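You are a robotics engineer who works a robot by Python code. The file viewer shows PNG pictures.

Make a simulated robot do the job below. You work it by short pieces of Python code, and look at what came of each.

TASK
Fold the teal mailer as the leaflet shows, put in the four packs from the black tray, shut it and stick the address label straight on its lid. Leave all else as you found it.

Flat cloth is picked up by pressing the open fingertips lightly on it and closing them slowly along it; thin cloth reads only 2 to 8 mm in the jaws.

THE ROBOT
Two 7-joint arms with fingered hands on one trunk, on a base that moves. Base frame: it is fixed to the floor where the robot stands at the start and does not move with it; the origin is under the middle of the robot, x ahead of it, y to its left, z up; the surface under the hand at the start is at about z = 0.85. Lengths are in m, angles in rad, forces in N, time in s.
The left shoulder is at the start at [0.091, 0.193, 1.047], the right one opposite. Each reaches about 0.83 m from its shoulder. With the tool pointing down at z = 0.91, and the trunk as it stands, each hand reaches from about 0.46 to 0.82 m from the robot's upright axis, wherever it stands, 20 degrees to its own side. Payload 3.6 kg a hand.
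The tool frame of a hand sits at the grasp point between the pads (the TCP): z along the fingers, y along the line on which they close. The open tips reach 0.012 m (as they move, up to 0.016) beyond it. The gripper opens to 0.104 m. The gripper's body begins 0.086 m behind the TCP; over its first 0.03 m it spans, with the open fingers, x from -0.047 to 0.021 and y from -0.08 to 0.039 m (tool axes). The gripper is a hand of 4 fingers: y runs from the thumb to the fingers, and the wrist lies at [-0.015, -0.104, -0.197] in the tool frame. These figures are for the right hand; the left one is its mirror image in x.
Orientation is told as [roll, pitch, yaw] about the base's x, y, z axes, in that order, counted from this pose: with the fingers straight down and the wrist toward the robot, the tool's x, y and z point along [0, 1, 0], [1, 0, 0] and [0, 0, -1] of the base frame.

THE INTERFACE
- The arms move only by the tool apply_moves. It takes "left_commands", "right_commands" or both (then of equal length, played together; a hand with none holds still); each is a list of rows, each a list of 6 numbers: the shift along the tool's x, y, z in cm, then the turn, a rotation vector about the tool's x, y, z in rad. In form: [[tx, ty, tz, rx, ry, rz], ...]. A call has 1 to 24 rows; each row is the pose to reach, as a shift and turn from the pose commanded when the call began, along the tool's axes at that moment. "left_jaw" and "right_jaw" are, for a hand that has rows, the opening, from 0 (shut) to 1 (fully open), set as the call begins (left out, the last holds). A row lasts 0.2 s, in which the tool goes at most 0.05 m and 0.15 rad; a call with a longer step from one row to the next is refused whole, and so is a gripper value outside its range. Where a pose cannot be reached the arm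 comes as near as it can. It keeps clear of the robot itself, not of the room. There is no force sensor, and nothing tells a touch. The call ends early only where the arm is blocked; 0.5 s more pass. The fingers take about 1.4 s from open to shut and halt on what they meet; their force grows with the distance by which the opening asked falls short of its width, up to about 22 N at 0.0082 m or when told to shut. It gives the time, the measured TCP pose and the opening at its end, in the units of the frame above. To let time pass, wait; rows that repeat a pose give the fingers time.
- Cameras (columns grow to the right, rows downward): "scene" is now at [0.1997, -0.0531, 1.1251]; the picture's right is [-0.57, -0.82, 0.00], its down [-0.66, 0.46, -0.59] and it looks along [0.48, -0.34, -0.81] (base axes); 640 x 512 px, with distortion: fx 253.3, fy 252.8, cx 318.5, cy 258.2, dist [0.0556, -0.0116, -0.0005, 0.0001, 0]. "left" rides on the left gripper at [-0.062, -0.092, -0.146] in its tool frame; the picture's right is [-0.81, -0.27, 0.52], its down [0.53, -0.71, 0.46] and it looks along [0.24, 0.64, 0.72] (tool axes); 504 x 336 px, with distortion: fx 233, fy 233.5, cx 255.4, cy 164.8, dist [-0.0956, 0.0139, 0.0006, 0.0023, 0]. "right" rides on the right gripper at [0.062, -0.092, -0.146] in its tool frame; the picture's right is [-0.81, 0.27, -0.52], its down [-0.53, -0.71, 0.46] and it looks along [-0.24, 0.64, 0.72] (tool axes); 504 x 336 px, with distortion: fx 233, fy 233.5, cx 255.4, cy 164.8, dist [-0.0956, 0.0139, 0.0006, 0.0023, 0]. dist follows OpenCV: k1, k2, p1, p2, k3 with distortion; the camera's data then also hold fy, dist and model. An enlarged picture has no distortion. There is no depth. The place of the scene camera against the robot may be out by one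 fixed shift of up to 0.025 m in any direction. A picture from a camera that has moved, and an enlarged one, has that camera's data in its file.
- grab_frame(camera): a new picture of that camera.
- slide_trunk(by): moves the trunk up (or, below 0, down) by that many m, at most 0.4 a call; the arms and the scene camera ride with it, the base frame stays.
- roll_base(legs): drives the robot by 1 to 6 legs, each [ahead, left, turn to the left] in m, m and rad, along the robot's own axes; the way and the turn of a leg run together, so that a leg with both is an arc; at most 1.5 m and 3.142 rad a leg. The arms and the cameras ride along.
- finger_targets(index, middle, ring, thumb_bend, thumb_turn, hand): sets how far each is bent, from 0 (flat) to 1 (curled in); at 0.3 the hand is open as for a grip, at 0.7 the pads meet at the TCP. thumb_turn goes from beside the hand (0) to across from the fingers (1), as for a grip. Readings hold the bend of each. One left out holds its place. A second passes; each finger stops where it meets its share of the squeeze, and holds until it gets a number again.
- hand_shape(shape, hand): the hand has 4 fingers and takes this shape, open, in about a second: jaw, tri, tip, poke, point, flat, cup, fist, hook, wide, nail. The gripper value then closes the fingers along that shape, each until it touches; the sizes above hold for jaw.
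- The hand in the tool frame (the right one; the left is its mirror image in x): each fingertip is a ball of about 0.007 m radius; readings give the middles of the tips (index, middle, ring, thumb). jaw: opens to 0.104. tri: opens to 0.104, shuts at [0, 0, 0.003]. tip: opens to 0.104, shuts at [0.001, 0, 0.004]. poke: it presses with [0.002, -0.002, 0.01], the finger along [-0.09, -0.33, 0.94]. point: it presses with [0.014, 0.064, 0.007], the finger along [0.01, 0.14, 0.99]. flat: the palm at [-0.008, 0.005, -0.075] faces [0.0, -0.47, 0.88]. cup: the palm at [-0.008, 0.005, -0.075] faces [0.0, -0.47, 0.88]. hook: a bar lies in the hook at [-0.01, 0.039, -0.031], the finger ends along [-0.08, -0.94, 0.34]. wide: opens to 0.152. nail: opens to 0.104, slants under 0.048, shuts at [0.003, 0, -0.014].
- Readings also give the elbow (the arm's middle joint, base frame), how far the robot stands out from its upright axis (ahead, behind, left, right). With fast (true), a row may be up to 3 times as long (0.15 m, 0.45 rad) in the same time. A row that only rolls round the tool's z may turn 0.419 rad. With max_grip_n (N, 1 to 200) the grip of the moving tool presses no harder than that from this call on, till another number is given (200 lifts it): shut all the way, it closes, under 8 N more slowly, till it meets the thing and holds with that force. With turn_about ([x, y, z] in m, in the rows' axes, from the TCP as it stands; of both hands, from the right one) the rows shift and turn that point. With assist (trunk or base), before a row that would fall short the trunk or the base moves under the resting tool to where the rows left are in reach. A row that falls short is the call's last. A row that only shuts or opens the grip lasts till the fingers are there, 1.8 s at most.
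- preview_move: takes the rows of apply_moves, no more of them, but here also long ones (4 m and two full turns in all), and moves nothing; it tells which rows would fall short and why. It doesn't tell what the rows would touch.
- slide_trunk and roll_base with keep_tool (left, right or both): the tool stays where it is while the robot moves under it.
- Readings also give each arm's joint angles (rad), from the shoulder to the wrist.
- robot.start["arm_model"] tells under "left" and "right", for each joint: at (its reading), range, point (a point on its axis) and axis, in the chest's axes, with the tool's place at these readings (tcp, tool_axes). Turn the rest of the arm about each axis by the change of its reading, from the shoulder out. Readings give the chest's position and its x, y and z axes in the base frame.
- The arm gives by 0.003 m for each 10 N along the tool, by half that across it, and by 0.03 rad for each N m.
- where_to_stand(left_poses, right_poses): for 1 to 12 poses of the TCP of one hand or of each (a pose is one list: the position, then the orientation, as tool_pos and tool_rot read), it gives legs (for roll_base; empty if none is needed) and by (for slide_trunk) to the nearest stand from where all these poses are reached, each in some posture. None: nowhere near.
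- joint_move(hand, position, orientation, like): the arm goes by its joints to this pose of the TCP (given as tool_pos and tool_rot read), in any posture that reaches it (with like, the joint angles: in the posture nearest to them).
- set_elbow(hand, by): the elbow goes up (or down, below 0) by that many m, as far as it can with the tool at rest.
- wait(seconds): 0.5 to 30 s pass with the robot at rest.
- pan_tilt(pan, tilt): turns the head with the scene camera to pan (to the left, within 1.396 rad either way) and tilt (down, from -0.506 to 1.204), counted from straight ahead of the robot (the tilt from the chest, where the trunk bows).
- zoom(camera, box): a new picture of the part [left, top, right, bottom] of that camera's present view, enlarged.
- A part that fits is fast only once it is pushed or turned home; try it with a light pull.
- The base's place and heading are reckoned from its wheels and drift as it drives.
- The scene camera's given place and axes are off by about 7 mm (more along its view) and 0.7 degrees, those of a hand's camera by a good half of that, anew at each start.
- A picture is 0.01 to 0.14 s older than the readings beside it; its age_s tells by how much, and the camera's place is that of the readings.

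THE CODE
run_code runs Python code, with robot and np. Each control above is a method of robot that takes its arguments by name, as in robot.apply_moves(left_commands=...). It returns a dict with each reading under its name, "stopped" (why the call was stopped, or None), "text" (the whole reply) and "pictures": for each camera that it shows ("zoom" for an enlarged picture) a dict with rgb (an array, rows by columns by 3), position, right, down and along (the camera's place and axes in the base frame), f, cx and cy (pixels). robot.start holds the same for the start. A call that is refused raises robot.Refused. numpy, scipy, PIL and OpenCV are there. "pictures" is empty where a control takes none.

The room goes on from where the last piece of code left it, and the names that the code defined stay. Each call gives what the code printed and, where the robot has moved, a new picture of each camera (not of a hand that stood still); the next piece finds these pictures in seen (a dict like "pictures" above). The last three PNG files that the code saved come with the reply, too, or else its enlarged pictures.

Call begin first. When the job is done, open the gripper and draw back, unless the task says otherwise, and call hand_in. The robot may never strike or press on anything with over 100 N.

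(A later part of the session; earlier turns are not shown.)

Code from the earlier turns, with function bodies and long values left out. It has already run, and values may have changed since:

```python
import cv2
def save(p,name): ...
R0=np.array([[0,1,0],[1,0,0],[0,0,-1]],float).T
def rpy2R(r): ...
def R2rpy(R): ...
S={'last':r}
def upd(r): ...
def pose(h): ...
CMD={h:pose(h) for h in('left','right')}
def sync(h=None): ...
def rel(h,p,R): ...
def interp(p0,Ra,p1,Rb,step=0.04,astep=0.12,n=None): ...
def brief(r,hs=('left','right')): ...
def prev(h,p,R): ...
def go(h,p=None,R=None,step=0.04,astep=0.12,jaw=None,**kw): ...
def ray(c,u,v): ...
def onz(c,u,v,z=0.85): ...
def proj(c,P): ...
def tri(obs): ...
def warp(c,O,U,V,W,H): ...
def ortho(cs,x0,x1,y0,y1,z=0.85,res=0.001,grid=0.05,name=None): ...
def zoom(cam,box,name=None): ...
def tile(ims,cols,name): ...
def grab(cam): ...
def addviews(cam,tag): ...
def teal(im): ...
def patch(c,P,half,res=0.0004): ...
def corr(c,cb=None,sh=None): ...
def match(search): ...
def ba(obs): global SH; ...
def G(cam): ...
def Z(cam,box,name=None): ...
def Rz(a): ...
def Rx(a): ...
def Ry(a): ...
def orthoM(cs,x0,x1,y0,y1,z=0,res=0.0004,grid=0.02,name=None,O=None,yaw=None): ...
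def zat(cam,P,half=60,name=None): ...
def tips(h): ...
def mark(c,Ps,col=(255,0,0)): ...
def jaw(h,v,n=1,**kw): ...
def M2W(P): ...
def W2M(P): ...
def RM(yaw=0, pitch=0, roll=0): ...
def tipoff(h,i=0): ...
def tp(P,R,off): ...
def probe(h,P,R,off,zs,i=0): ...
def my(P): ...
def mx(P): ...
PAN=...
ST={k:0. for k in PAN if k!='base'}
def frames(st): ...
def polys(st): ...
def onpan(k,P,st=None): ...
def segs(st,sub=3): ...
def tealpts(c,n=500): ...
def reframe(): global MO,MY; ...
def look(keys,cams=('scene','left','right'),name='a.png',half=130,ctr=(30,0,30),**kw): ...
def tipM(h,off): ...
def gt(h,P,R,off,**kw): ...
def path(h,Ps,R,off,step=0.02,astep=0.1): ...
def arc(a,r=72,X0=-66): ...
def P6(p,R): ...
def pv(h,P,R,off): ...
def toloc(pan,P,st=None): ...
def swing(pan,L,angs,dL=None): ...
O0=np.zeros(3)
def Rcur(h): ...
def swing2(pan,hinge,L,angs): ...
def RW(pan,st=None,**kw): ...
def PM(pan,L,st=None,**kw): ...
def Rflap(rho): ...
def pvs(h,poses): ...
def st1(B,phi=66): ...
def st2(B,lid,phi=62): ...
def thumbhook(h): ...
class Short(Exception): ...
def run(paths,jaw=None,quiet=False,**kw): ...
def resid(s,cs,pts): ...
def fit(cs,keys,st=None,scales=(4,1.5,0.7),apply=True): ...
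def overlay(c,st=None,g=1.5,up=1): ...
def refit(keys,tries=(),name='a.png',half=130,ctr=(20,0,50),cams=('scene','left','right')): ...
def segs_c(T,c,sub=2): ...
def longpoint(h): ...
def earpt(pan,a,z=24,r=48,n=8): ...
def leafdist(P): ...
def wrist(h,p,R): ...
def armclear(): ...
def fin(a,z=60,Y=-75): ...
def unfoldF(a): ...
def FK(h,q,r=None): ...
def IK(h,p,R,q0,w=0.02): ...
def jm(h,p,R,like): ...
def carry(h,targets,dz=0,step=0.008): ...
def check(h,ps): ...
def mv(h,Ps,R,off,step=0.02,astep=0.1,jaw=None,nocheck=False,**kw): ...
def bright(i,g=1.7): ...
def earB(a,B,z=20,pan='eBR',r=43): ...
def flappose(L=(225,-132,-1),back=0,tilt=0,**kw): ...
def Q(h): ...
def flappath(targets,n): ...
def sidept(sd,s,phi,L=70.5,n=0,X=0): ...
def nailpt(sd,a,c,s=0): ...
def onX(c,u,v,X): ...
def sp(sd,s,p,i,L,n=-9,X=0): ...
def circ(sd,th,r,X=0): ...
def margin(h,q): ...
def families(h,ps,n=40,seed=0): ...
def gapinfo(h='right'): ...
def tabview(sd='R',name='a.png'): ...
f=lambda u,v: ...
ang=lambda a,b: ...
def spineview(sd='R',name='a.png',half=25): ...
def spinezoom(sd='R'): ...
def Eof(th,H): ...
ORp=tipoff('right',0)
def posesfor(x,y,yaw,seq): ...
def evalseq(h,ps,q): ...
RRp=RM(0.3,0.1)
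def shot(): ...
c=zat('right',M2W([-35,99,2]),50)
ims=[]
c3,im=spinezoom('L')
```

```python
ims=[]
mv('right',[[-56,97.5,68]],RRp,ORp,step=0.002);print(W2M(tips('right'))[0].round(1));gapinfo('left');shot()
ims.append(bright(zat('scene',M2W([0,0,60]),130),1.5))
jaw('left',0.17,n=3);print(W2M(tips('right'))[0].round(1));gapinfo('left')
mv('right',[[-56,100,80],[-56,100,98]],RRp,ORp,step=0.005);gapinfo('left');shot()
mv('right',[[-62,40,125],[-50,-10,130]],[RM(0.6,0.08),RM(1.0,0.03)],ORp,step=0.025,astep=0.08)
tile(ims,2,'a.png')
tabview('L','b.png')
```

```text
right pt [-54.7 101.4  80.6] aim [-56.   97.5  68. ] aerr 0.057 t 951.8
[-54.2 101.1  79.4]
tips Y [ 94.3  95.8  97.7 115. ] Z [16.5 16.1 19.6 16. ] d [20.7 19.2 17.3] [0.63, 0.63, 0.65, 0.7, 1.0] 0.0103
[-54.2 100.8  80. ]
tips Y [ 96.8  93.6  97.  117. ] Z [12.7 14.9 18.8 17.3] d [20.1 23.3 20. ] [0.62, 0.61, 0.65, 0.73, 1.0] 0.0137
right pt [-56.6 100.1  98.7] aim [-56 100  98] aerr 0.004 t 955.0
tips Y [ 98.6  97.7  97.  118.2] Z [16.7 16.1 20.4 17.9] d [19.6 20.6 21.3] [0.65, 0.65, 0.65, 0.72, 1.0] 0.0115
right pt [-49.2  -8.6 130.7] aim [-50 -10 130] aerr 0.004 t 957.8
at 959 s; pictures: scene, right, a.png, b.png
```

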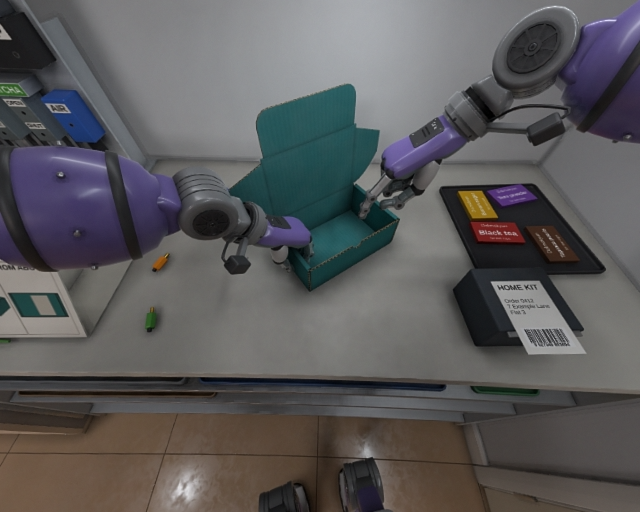

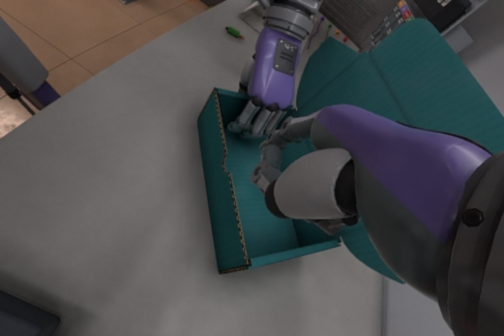

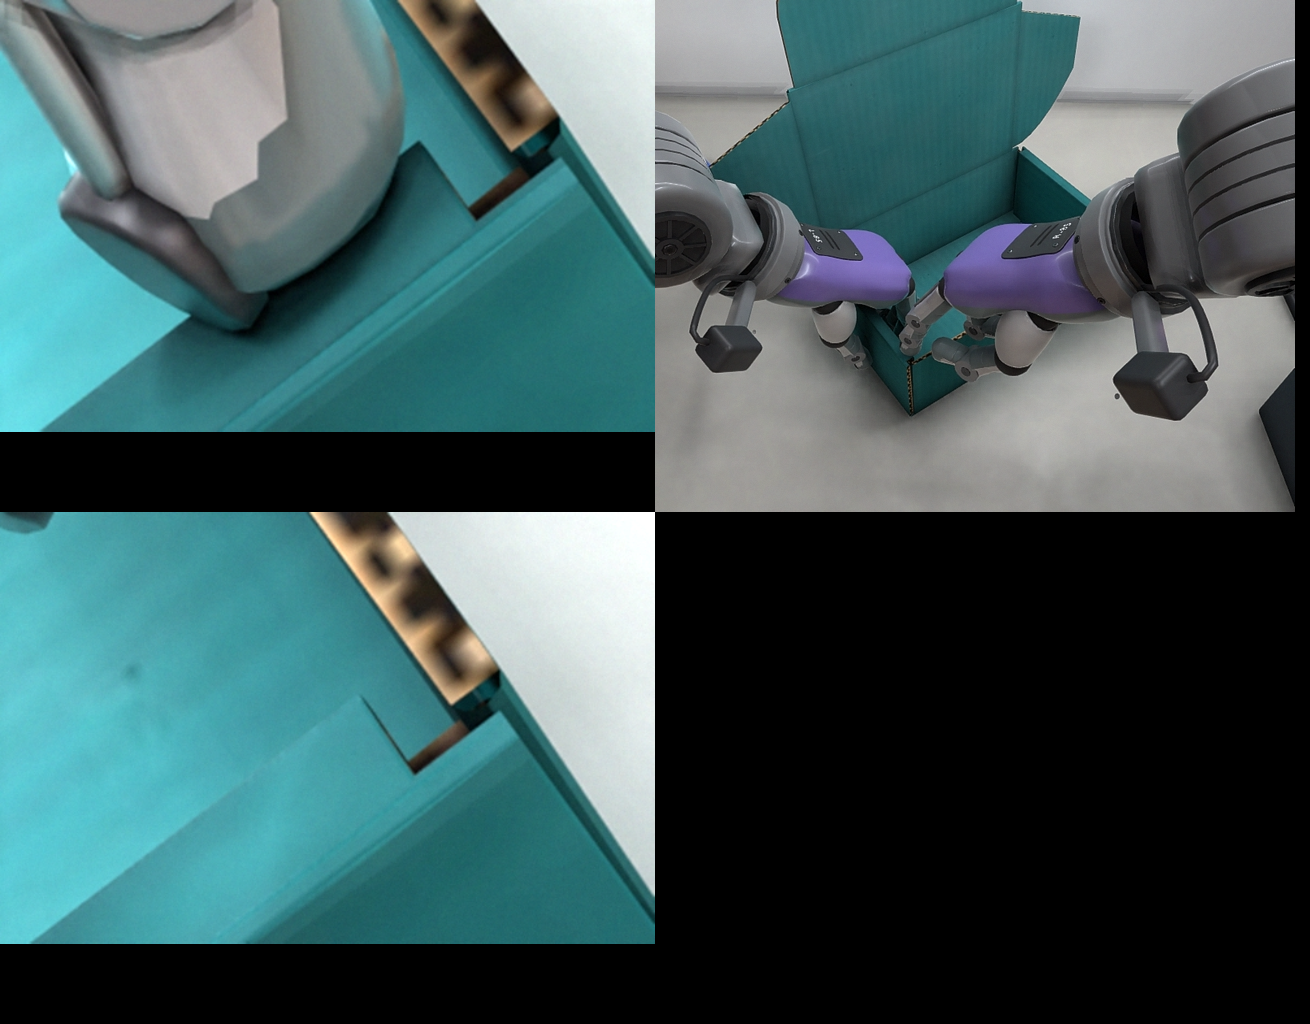

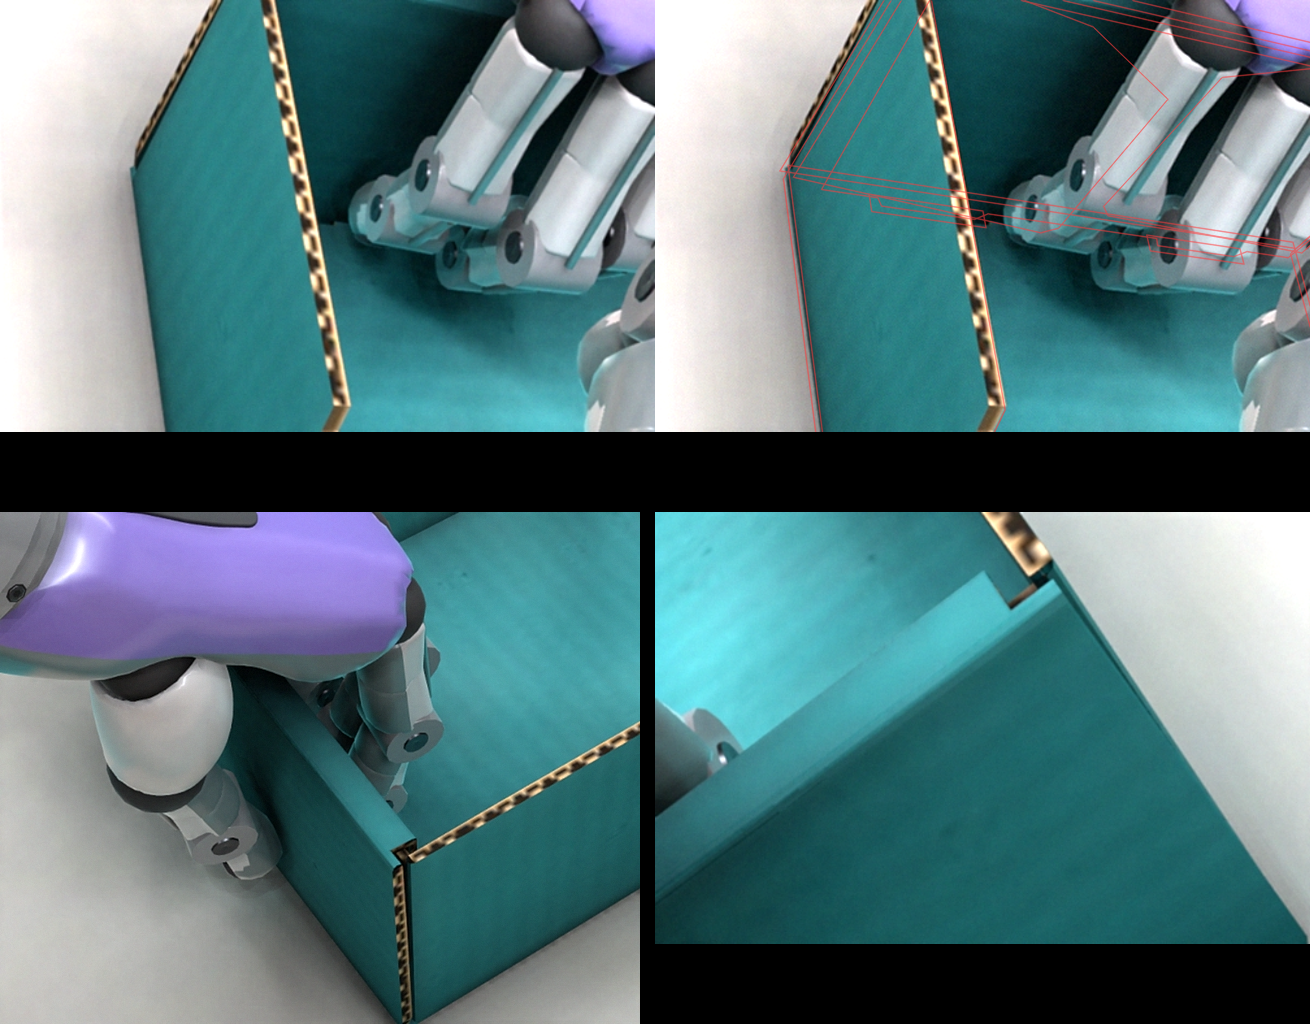

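```python
jaw('left',0.25,n=3);gapinfo('left')
jaw('left',0.42,n=3);gapinfo('left')
pl=tipM('left',O0);Rl=CMD['left'][1]
mv('left',[[pl[0],pl[1]-2,50],[pl[0]-3,pl[1],110],[-40,160,150]],Rl,O0,step=0.02)
ST.update(sL=90,pL=88,iL=90.5,eFL=90,eBL=90)
refit(['x','y','yaw','F','B','lid','sL','sR'],half=130,ctr=(0,0,50))
tabview('L','b.png')
```

```text
tips Y [ 95.   92.8  91.  134.3] Z [16.1 15.1 20.  17.7] d [39.3 41.4 43.3] [0.61, 0.6, 0.6, 0.6, 1.0] 0.0274
tips Y [ 85.   83.6  82.9 143.4] Z [16.5 14.8 18.  18.2] d [58.3 59.8 60.5] [0.53, 0.53, 0.53, 0.52, 1.0] 0.045
left pt [-40.6 161.6 147.6] aim [-40 160 150] aerr 0.009 t 966.3
x=597.0(0.2) y=-125.2(0.2) yaw=20.7(0.1) F=89.8(0.2) B=86.5(0.4) lid=-0.4(0.6) sL=91.6(0.4) sR=87.8(0.2) inl 0.52
at 966 s; pictures: scene, left, a.png, b.png
```

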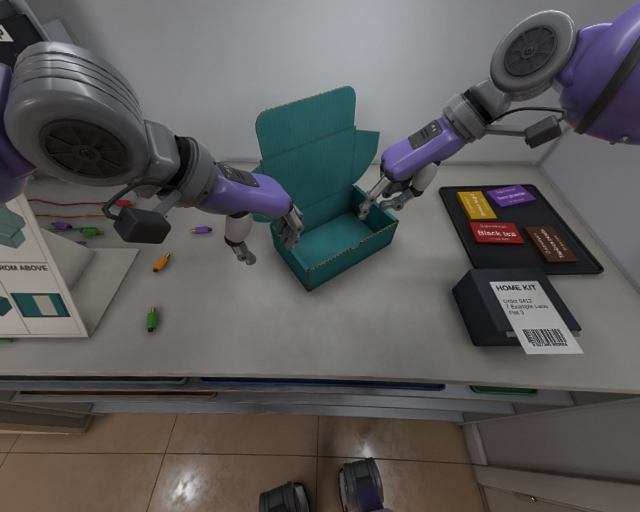

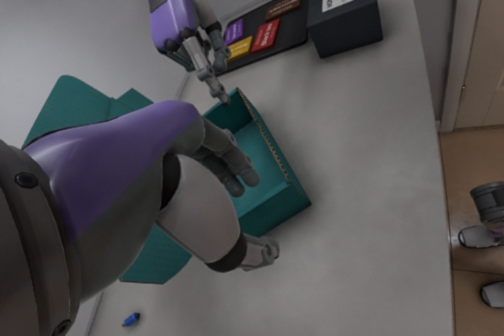

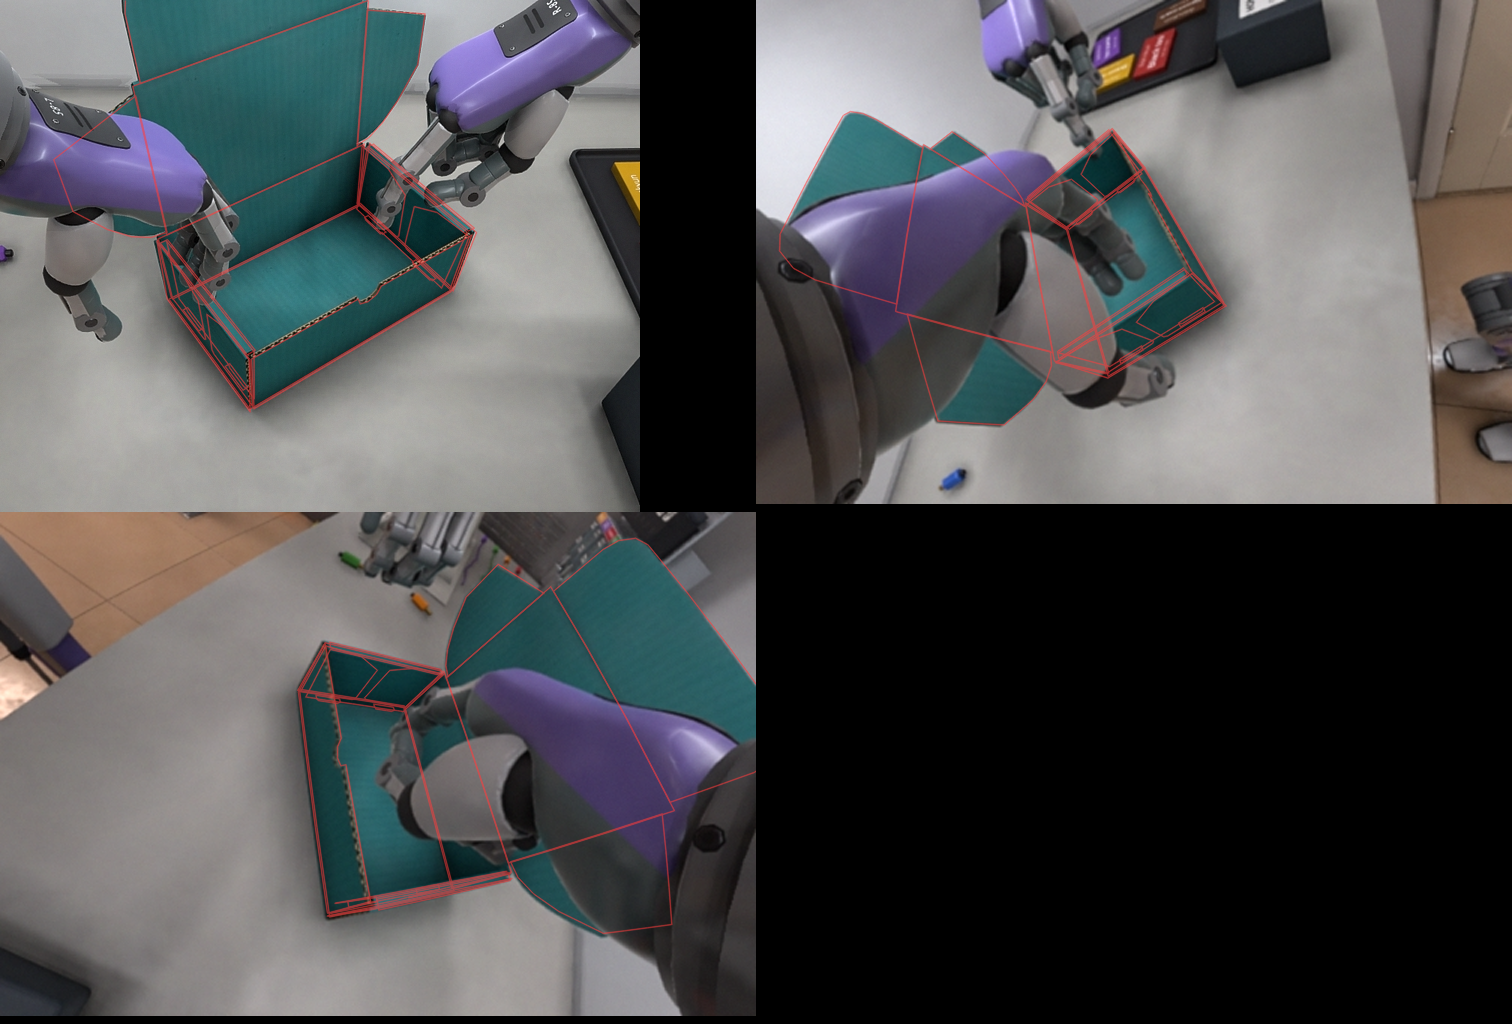

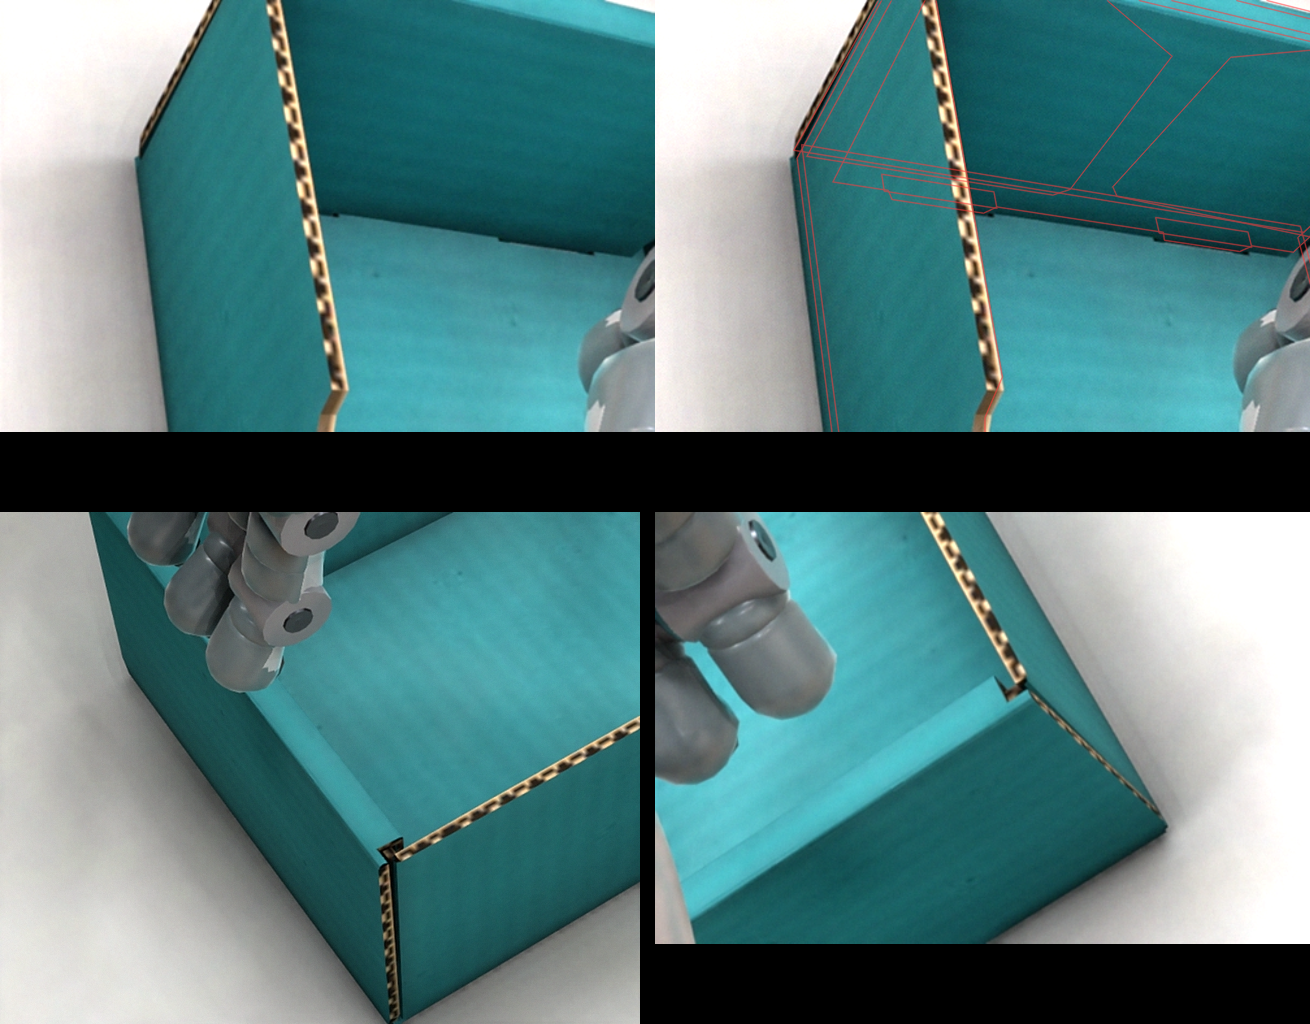

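```python
ST.update(sL=90,sR=90)
c=zat('scene',np.array([0.55,-0.52,0.86]),90,'a.png')
```

```text
at 966 s; pictures: a.png
```

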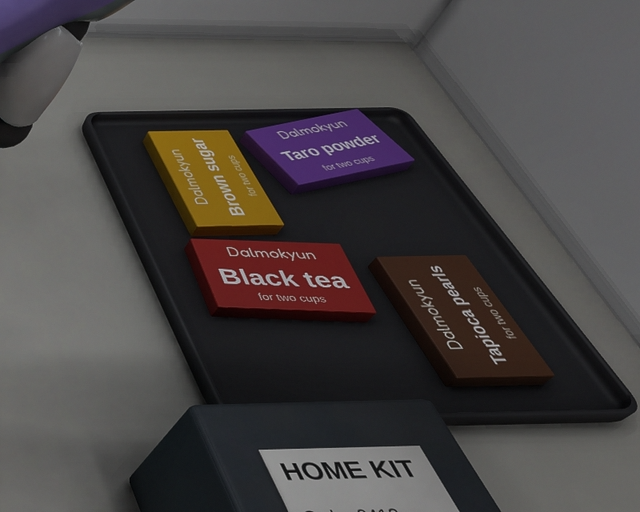

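```python
reframe()
def RWd(yaw,pitch=0,roll=0): return Rz(yaw)@Ry(pitch)@Rx(roll)@R0
p,R=CMD['right'];print(p,R2rpy(R))
ps=interp(p,R,np.array([0.55,-0.32,1.04]),RWd(0.8),0.03,0.1)+interp(np.array([0.55,-0.32,1.04]),RWd(0.8),np.array([0.55,-0.47,1.04]),RWd(0.0),0.03,0.1)
check('right',ps);r=run({'right':ps});brief(r,['right'])
upd(robot.hand_shape(shape='jaw',hand='right'))
cS=zat('scene',np.array([0.55,-0.52,0.86]),90);cR=G('right')
tile([bright(cS,1.8),cv2.resize(bright(cR,2),None,fx=1.5,fy=1.5)],2,'a.png')
```

```text
[ 0.5538 -0.2228  0.9813] [-0.      0.03    1.3665]
right at [-165.7 -305.8  190. ]
right pos [ 0.5504 -0.4699  1.0405] rot [ 0.01   0.004 -0.001] gap 0.0961 elbow [0.1587, -0.5057, 1.199] q [2.135, 1.641, -1.56, 1.805, 1.485, -1.065, 0.192]
at 971 s; pictures: scene, right, a.png
```

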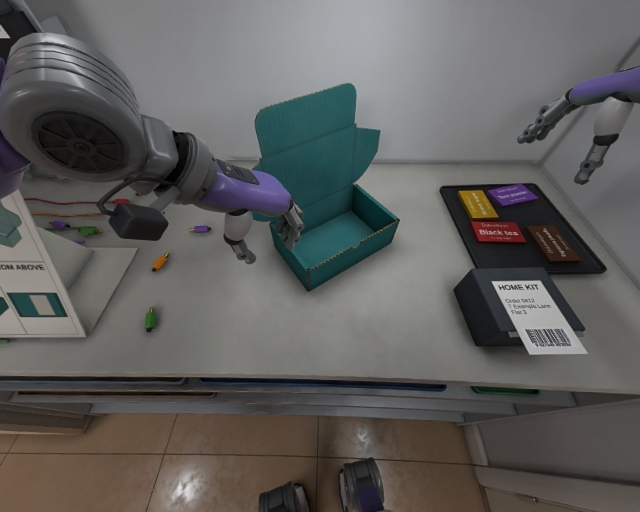

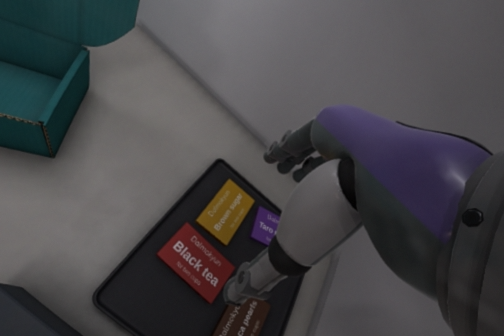

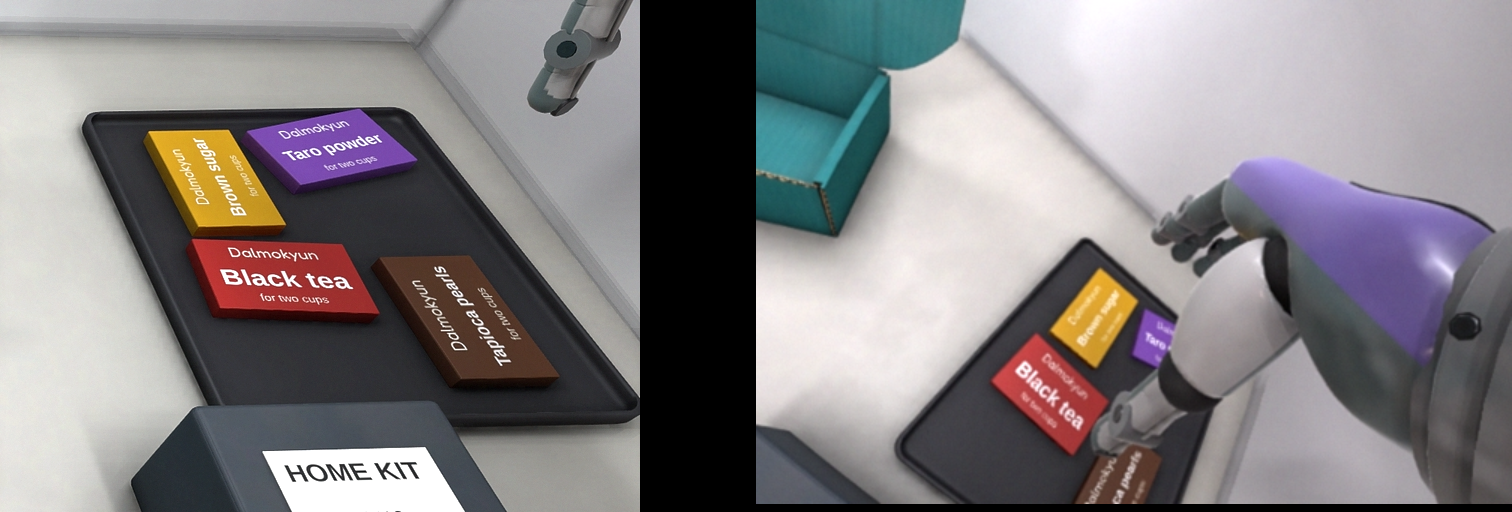

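```python
print(S['last']['stands out'] if 'stands out' in S['last'] else [l for l in S['last']['text'].split('\n') if 'stands' in l])
cR=zat('right',np.array([0.57,-0.50,0.86]),100)
o1=ortho(cS,0.40,0.72,-0.70,-0.38,z=0.865,res=0.0005);o2=ortho(cR,0.40,0.72,-0.70,-0.38,z=0.865,res=0.0005)
tile([bright(o1,1.8),bright(o2,2),bright(cS,1.8),cv2.resize(bright(cR,2),None,fx=1.25,fy=1.25)],2,'a.png')
cg=G('scene')
print('wall line',onz(cS,415,48,0.849),onz(cS,638,290,0.849),onz(cg,636,268,0.849))
```

```text
[0.535, 0.26, 0.444, 0.58]
wall line [ 0.7379 -0.746   0.849 ] [ 0.4884 -0.7034  0.849 ] [ 0.4043 -0.6857  0.849 ]
at 974 s; pictures: a.png
```

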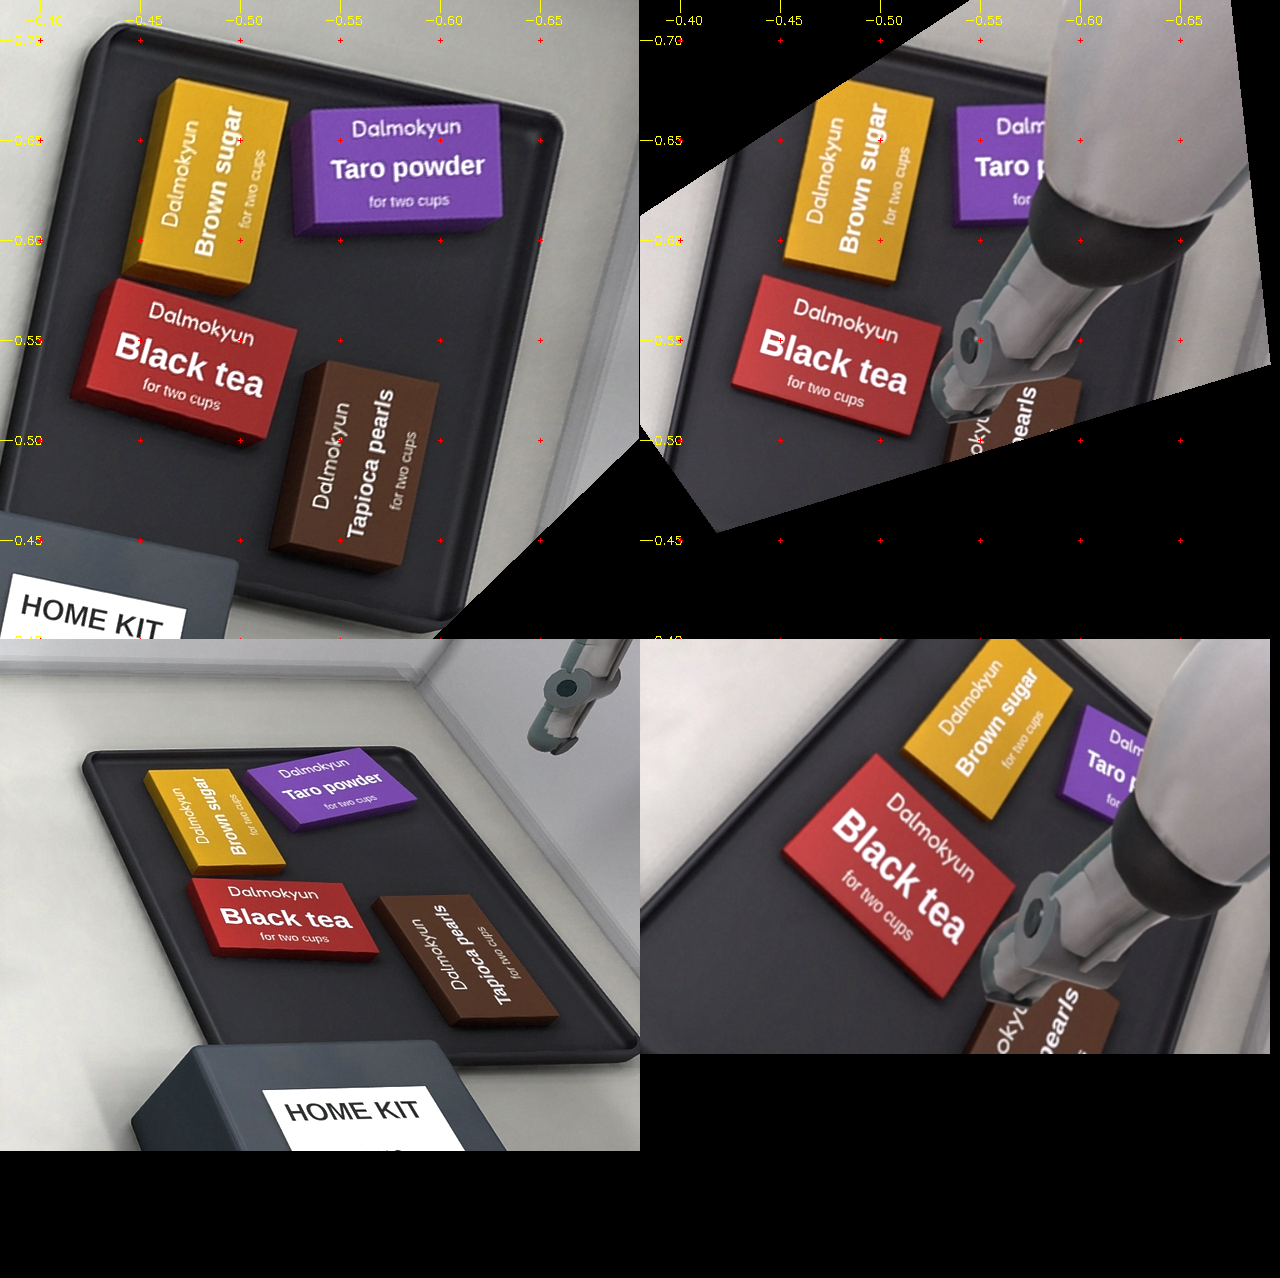

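```python
print(cS['position'],cR['position'])
# thickness from scene zoom: top and bottom of near corners
for nm,(ut,vt),(ub,vb) in [('red R',(379,313),(375,321)),('brown R',(559,378),(551,385)),('yellow R',(286,227),(283,234))]:
    T=onz(cS,ut,vt,0.865);o,d=ray(cS,ub,vb);s=((T[:2]-o[:2])@d[:2])/(d[:2]@d[:2]);print(nm,T.round(4),(o+s*d).round(4))
print(PAN['dL'],PAN['tuck'],PAN['lid'],PAN['F'],PAN['B'],sep='\n')
PK={'brown':(0.490,-0.564,-11.5),'yellow':(0.631,-0.489,-12),'red':(0.5426,-0.478,73.8),'purple':(0.640,-0.585,92)}
p0,Ra=CMD['right']
for nm,yw in [('brown',-101.5),('yellow',-102),('red',-16.2),('purple',2)]:
    x,y,_=PK[nm];R=RWd(np.radians(yw))
    ps=interp(p0,Ra,np.array([x,y,0.98]),R,0.05,0.14)+interp(np.array([x,y,0.98]),R,np.array([x,y,0.865]),R,0.04,0.1)
    print(nm,pvs('right',ps)[:400])
    print('   ',evalseq('right',ps,Q('right')))
c=zat('scene',np.array([0.515,-0.50,0.86]),28,'a.png')
```

```text
[ 0.2656 -0.0121  1.2836] [ 0.4607 -0.4023  1.1802]
red R [ 0.501  -0.5126  0.865 ] [ 0.4996 -0.5132  0.8589]
brown R [ 0.4366 -0.5789  0.865 ] [ 0.4361 -0.579   0.8587]
yellow R [ 0.5763 -0.5035  0.865 ] [ 0.5753 -0.5041  0.8595]
('lid', (0, 96.5), (1, 0, 0), [(141, 96.5), (143, 110), (152, 125), (168, 141), (195, 160), (238.5, 160), (260, 96.5)])
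('lid', (267, 0), (0, -1, 0), [(267, 91.5), (311, 91.5), (322, 88.5), (330.5, 80.5), (333.5, 69.5), (333.5, -69.5), (330.5, -80.5), (322, -88.5), (311, -91.5), (267, -91.5)])
('B', (138.5, 0), (0, -1, 0), [(138.5, 97), (267, 97), (267, -97), (138.5, -97)])
('base', (-66, 0), (0, 1, 0), [(-66, 105), (-138, 105), (-138, 11), (-130, 8), (-127, 0), (-130, -8), (-138, -11), (-138, -105), (-66, -105)])
('base', (66, 0), (0, -1, 0), [(66, 105), (138.5, 105), (138.5, -105), (66, -105)])
brown every row is in reach
    margin 0.23 err 0.000 leaf 0.759 wd 0.39-0.46
yellow every row is in reach
    margin 0.20 err 0.000 leaf 0.673 wd 0.41-0.55
red every row is in reach
    margin 0.60 err 0.000 leaf 0.781 wd 0.40-0.43
purple every row is in reach
    margin 0.74 err 0.000 leaf 0.831 wd 0.46-0.59
at 979 s; pictures: scene, a.png
```

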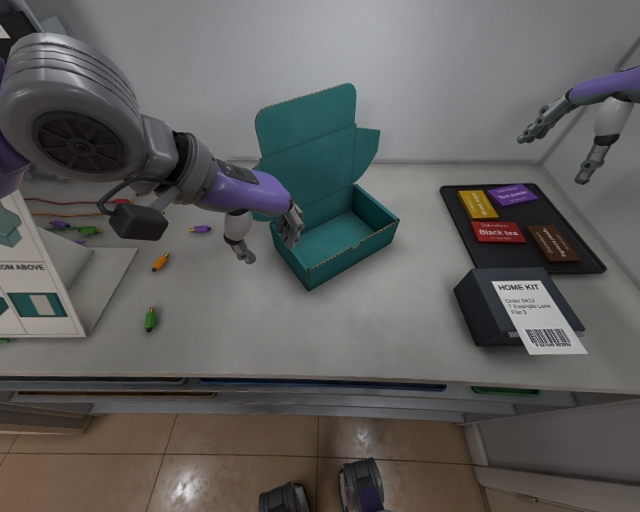

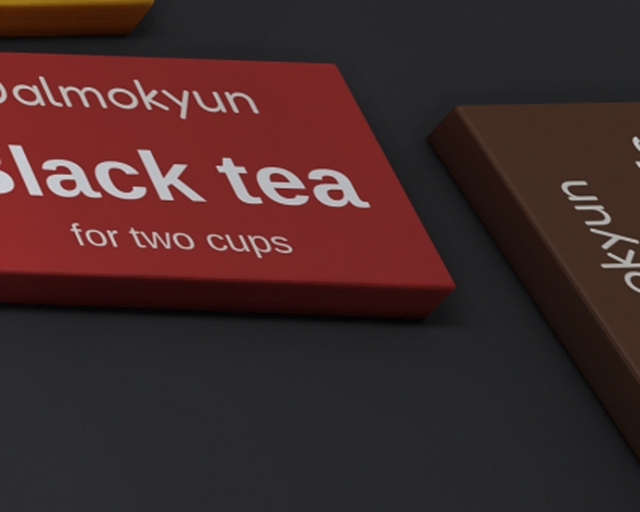

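```python
for nm,(ut,vt),(ub,vb) in [('red R',(455,288),(427,319)),('brown L',(456,107),(426,138))]:
    T=onz(c,ut,vt,0.865);o,d=ray(c,ub,vb);s=((T[:2]-o[:2])@d[:2])/(d[:2]@d[:2]);print(nm,T.round(4),(o+s*d).round(4))
# top height by triangulation of corners seen in both
def cz(c,u,v): return (c,u,v)
for nm,a,b in [('red near-left',(211,305),(781-640,852-639)),('red far-left',(192,239),(877-640,754-639)),('yellow near-right',(286,227),(994-640,817-639))]:
    print(nm,tri([(cS,*a),(cR,b[0]/1.25,b[1]/1.25)]))
```

```text
red R [ 0.5005 -0.5124  0.865 ] [ 0.5001 -0.5126  0.8563]
brown L [ 0.5395 -0.5437  0.865 ] [ 0.5396 -0.5437  0.8561]
red near-left (array([ 0.5309, -0.4252,  0.8592]), [0.0024, 0.0024])
red far-left (array([ 0.5839, -0.4428,  0.8612]), [0.0002, 0.0002])
yellow near-right (array([ 0.5827, -0.511 ,  0.8584]), [0.0014, 0.0014])
at 979 s; pictures: none, as the robot has not moved
```

```python
def mvw(h,Pw,R,off=O0,**kw): return mv(h,[W2M(np.array(P,float)) for P in Pw],R,off,**kw)
upd(robot.hand_shape(shape='tri',hand='right'));r=jaw('right',0.72,n=3);print(r['right_fingertips'])
Rb=RWd(np.radians(-101.5))
mvw('right',[[0.50,-0.53,1.02],[0.485,-0.562,0.93]],[RWd(np.radians(-70)),Rb],step=0.03,astep=0.12)
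brief(S['last'],['right']);print([l for l in S['last']['text'].split('\n') if 'stands' in l])
cS=zat('scene',np.array([0.55,-0.52,0.86]),90);cR=G('right')
ZT=0.861
o1=ortho(cS,0.40,0.72,-0.70,-0.38,z=ZT,res=0.0005);o2=ortho(cR,0.40,0.72,-0.70,-0.38,z=ZT,res=0.0005)
tile([bright(o1,1.8),bright(o2,2)],2,'a.png')
```

```text
[[0.0087, 0.0445, 0.004], [-0.0094, 0.0437, 0.0038], [-0.0248, -0.0072, -0.0553], [0.0001, -0.0443, 0.0027]]
right pt [-258.2 -368.9   79. ] aim [-259.5 -368.8   79.5] aerr 0.006 t 986.7
right pos [ 0.4862 -0.5617  0.9295] rot [-0.002  0.004 -1.768] gap 0.0769 elbow [0.211, -0.4958, 1.1891] q [1.833, 1.471, -1.597, 1.717, 0.949, -1.667, 2.053]
['stands out: [0.498, 0.26, 0.443, 0.633]']
at 987 s; pictures: scene, right, a.png
```

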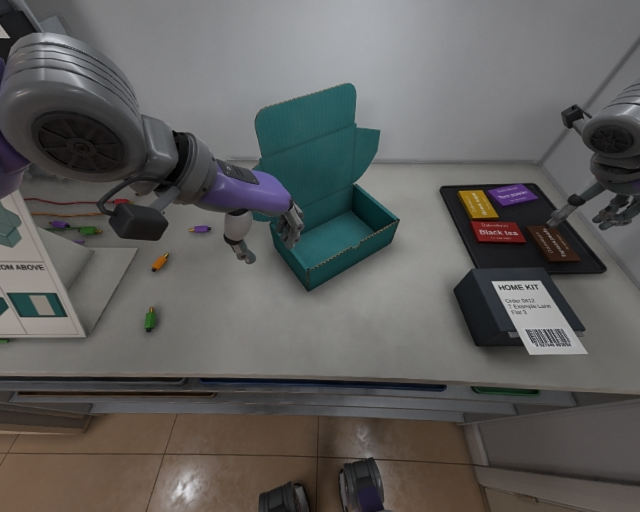

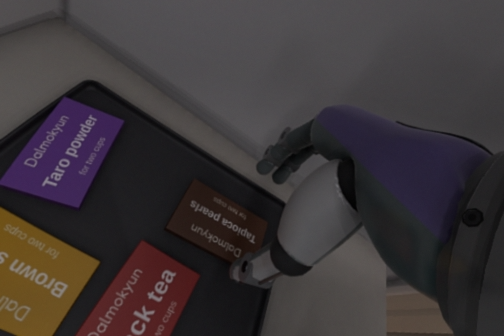

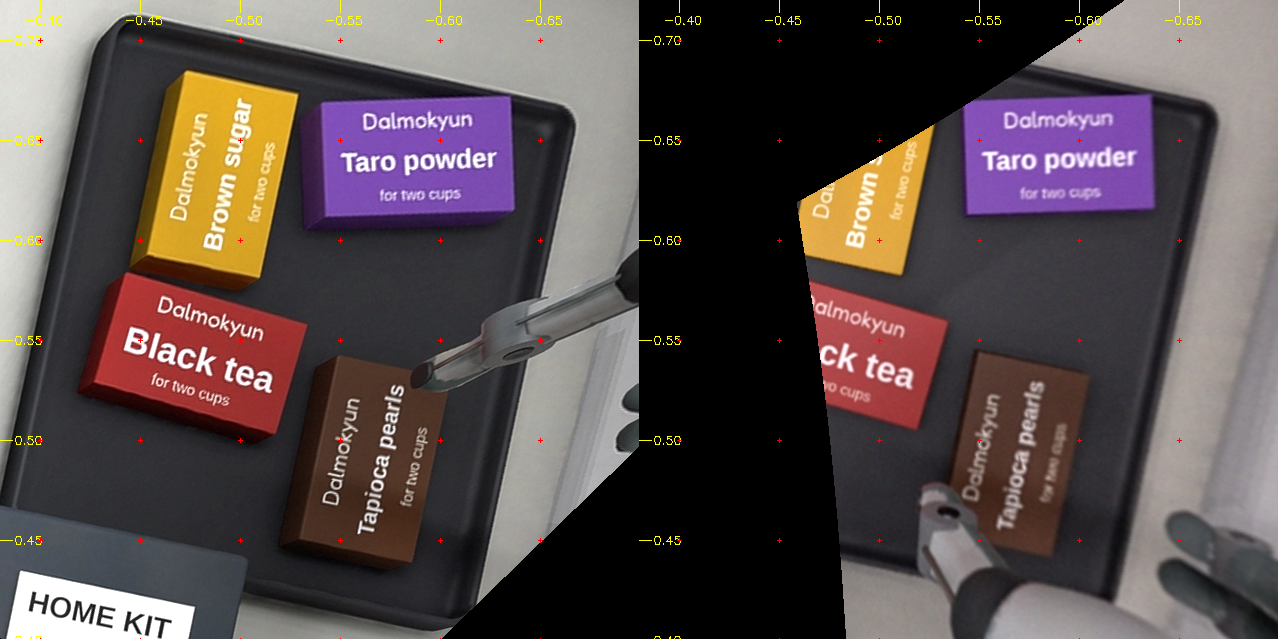

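```python
PK={'brown':(0.4935,-0.5675,-11.5),'yellow':(0.634,-0.493,-12),'red':(0.545,-0.4815,74.3),'purple':(0.6428,-0.590,91.8)}
def gpt(nm,d):
    x,y,a=PK[nm];a=np.radians(a);return np.array([x+d*np.cos(a),y+d*np.sin(a)])
g=gpt('brown',-0.014)
mvw('right',[[*g,0.89],[*g,0.872]],Rb,step=0.012,jaw=0.66);print(pose('right')[0],tips('right').round(4))
c1=zat('right',np.array([*g,0.86]),90)
mvw('right',[[*g,0.8635]],Rb,step=0.004);print(pose('right')[0],tips('right').round(4))
c2=zat('scene',np.array([*g,0.86]),40)
tile([cv2.resize(bright(c1,2.5),None,fx=1.3,fy=1.3),bright(c2,2.2)],2,'a.png')
```

```text
right pt [-264.7 -369.    21.5] aim [-265.3 -369.4   21.5] aerr 0.008 t 988.3
[ 0.4802 -0.5641  0.872 ] [[ 0.4804 -0.6048  0.8678]
 [ 0.4637 -0.6029  0.8678]
 [ 0.4575 -0.5525  0.9286]
 [ 0.4887 -0.5223  0.8693]]
right pt [-264.4 -370.6   15.2] aim [-265.3 -369.4   13. ] aerr 0.007 t 989.0
[ 0.4811 -0.5655  0.8657] [[ 0.4813 -0.6062  0.8616]
 [ 0.4646 -0.6043  0.8616]
 [ 0.4584 -0.5537  0.9223]
 [ 0.4896 -0.5238  0.8629]]
at 989 s; pictures: scene, right, a.png
```

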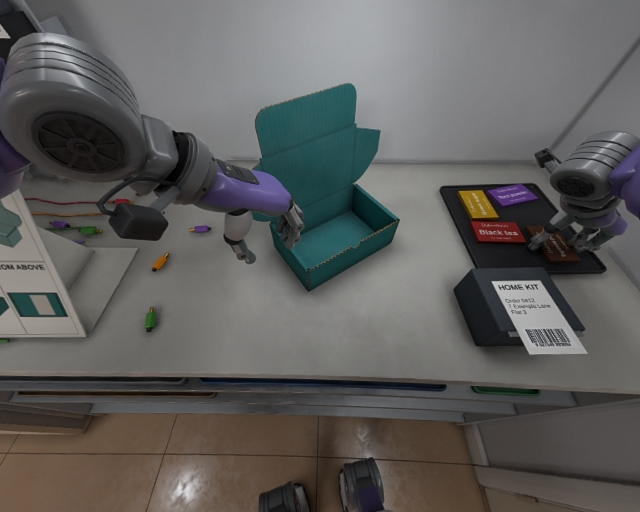

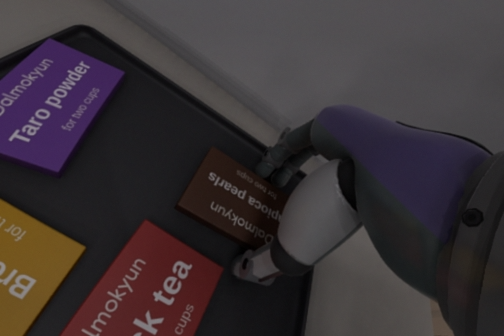

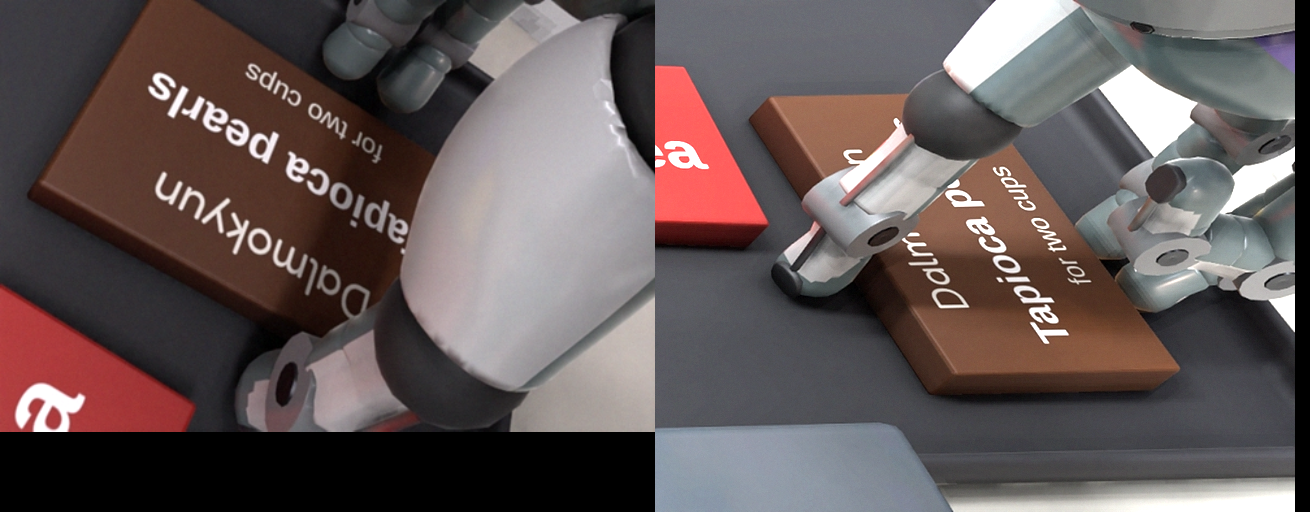

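```python
r=jaw('right',0.3,n=4,max_grip_n=10);print(r['right_finger_gap'],r['right_fingertips'],pose('right')[0])
mvw('right',[[*g,0.875],[*g,0.89]],Rb,step=0.005);r=S['last'];print(r['right_finger_gap'],r['right_fingertips'])
c1=zat('right',np.array([*g,0.88]),90);c2=zat('scene',np.array([*g,0.87]),40)
tile([cv2.resize(bright(c1,2.5),None,fx=1.3,fy=1.3),bright(c2,2.2)],2,'a.png')
```

```text
0.0523 [[0.0086, 0.0328, 0.0045], [-0.0096, 0.0326, 0.0048], [-0.0246, -0.0071, -0.0618], [0.001, -0.0361, 0.0036]] [ 0.4811 -0.5654  0.8659]
right pt [-265.5 -368.9   39.1] aim [-265.3 -369.4   39.5] aerr 0.010 t 992.2
0.0519 [[0.0085, 0.0311, 0.0038], [-0.0079, 0.0319, 0.0047], [-0.0246, -0.0037, -0.0661], [0.001, -0.0361, 0.0036]]
at 992 s; pictures: scene, right, a.png
```

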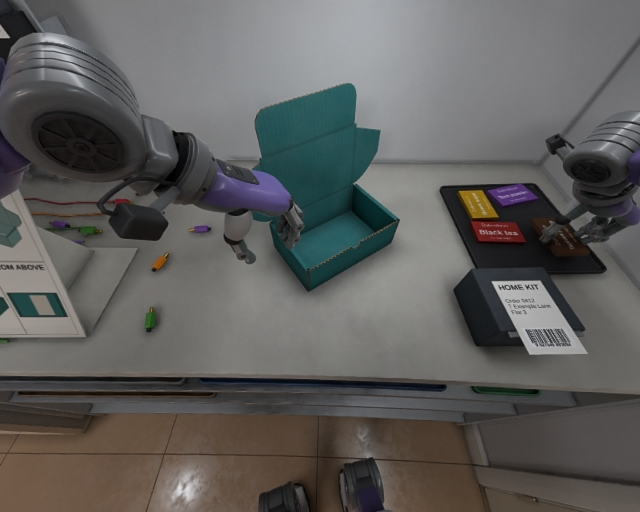

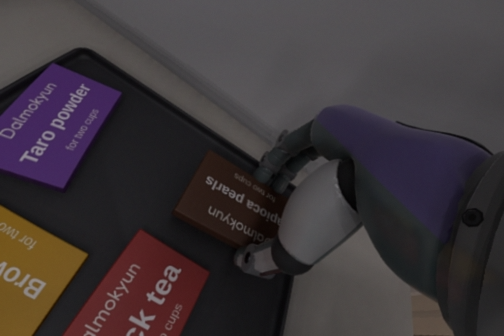

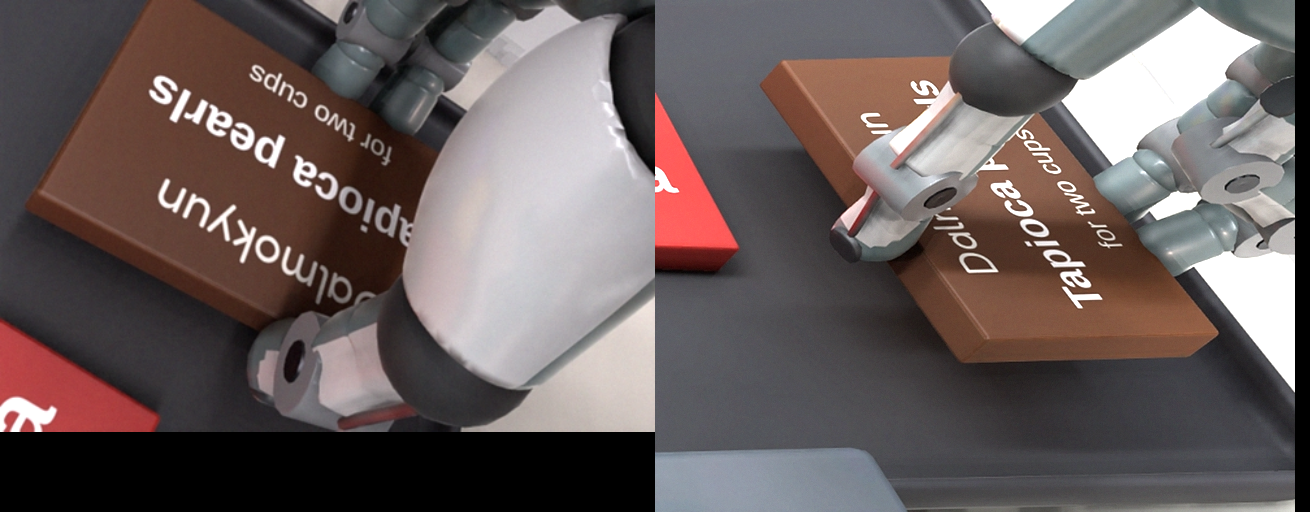

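```python
mv('left',[[-90,215,170]],CMD['left'][1],O0,step=0.03);armclear()
mvw('right',[[*g,0.98]],Rb,step=0.02)
RB0=RM(0,0)
mv('right',[W2M(np.array([0.50,-0.40,1.0])),[-40,-90,130],[-2,-14,105]],[RWd(np.radians(-45)),RM(-0.1,0),RB0],O0,step=0.025,astep=0.09)
print(S['last']['right_finger_gap'])
refit(['x','y','yaw'],half=130,ctr=(0,0,50))
```

```text
left pt [-91.2 217.  170.9] aim [-90 215 170] aerr 0.010 t 993.3
left forearm axis to leaflet 0.281 wrist [0.417 0.144 1.221] elbow [0.3544 0.4256 1.2391] | right elbow [0.2139, -0.4985, 1.1803]
right pt [-264.4 -370.1  129. ] aim [-265.3 -369.4  129.5] aerr 0.010 t 994.8
right pt [ -0.2 -13.5 106.1] aim [ -2 -14 105] aerr 0.003 t 1001.2
0.0514
x=597.4(0.1) y=-125.1(0.1) yaw=20.7(0.1) inl 0.51
at 1001 s; pictures: scene, right, left, a.png
```

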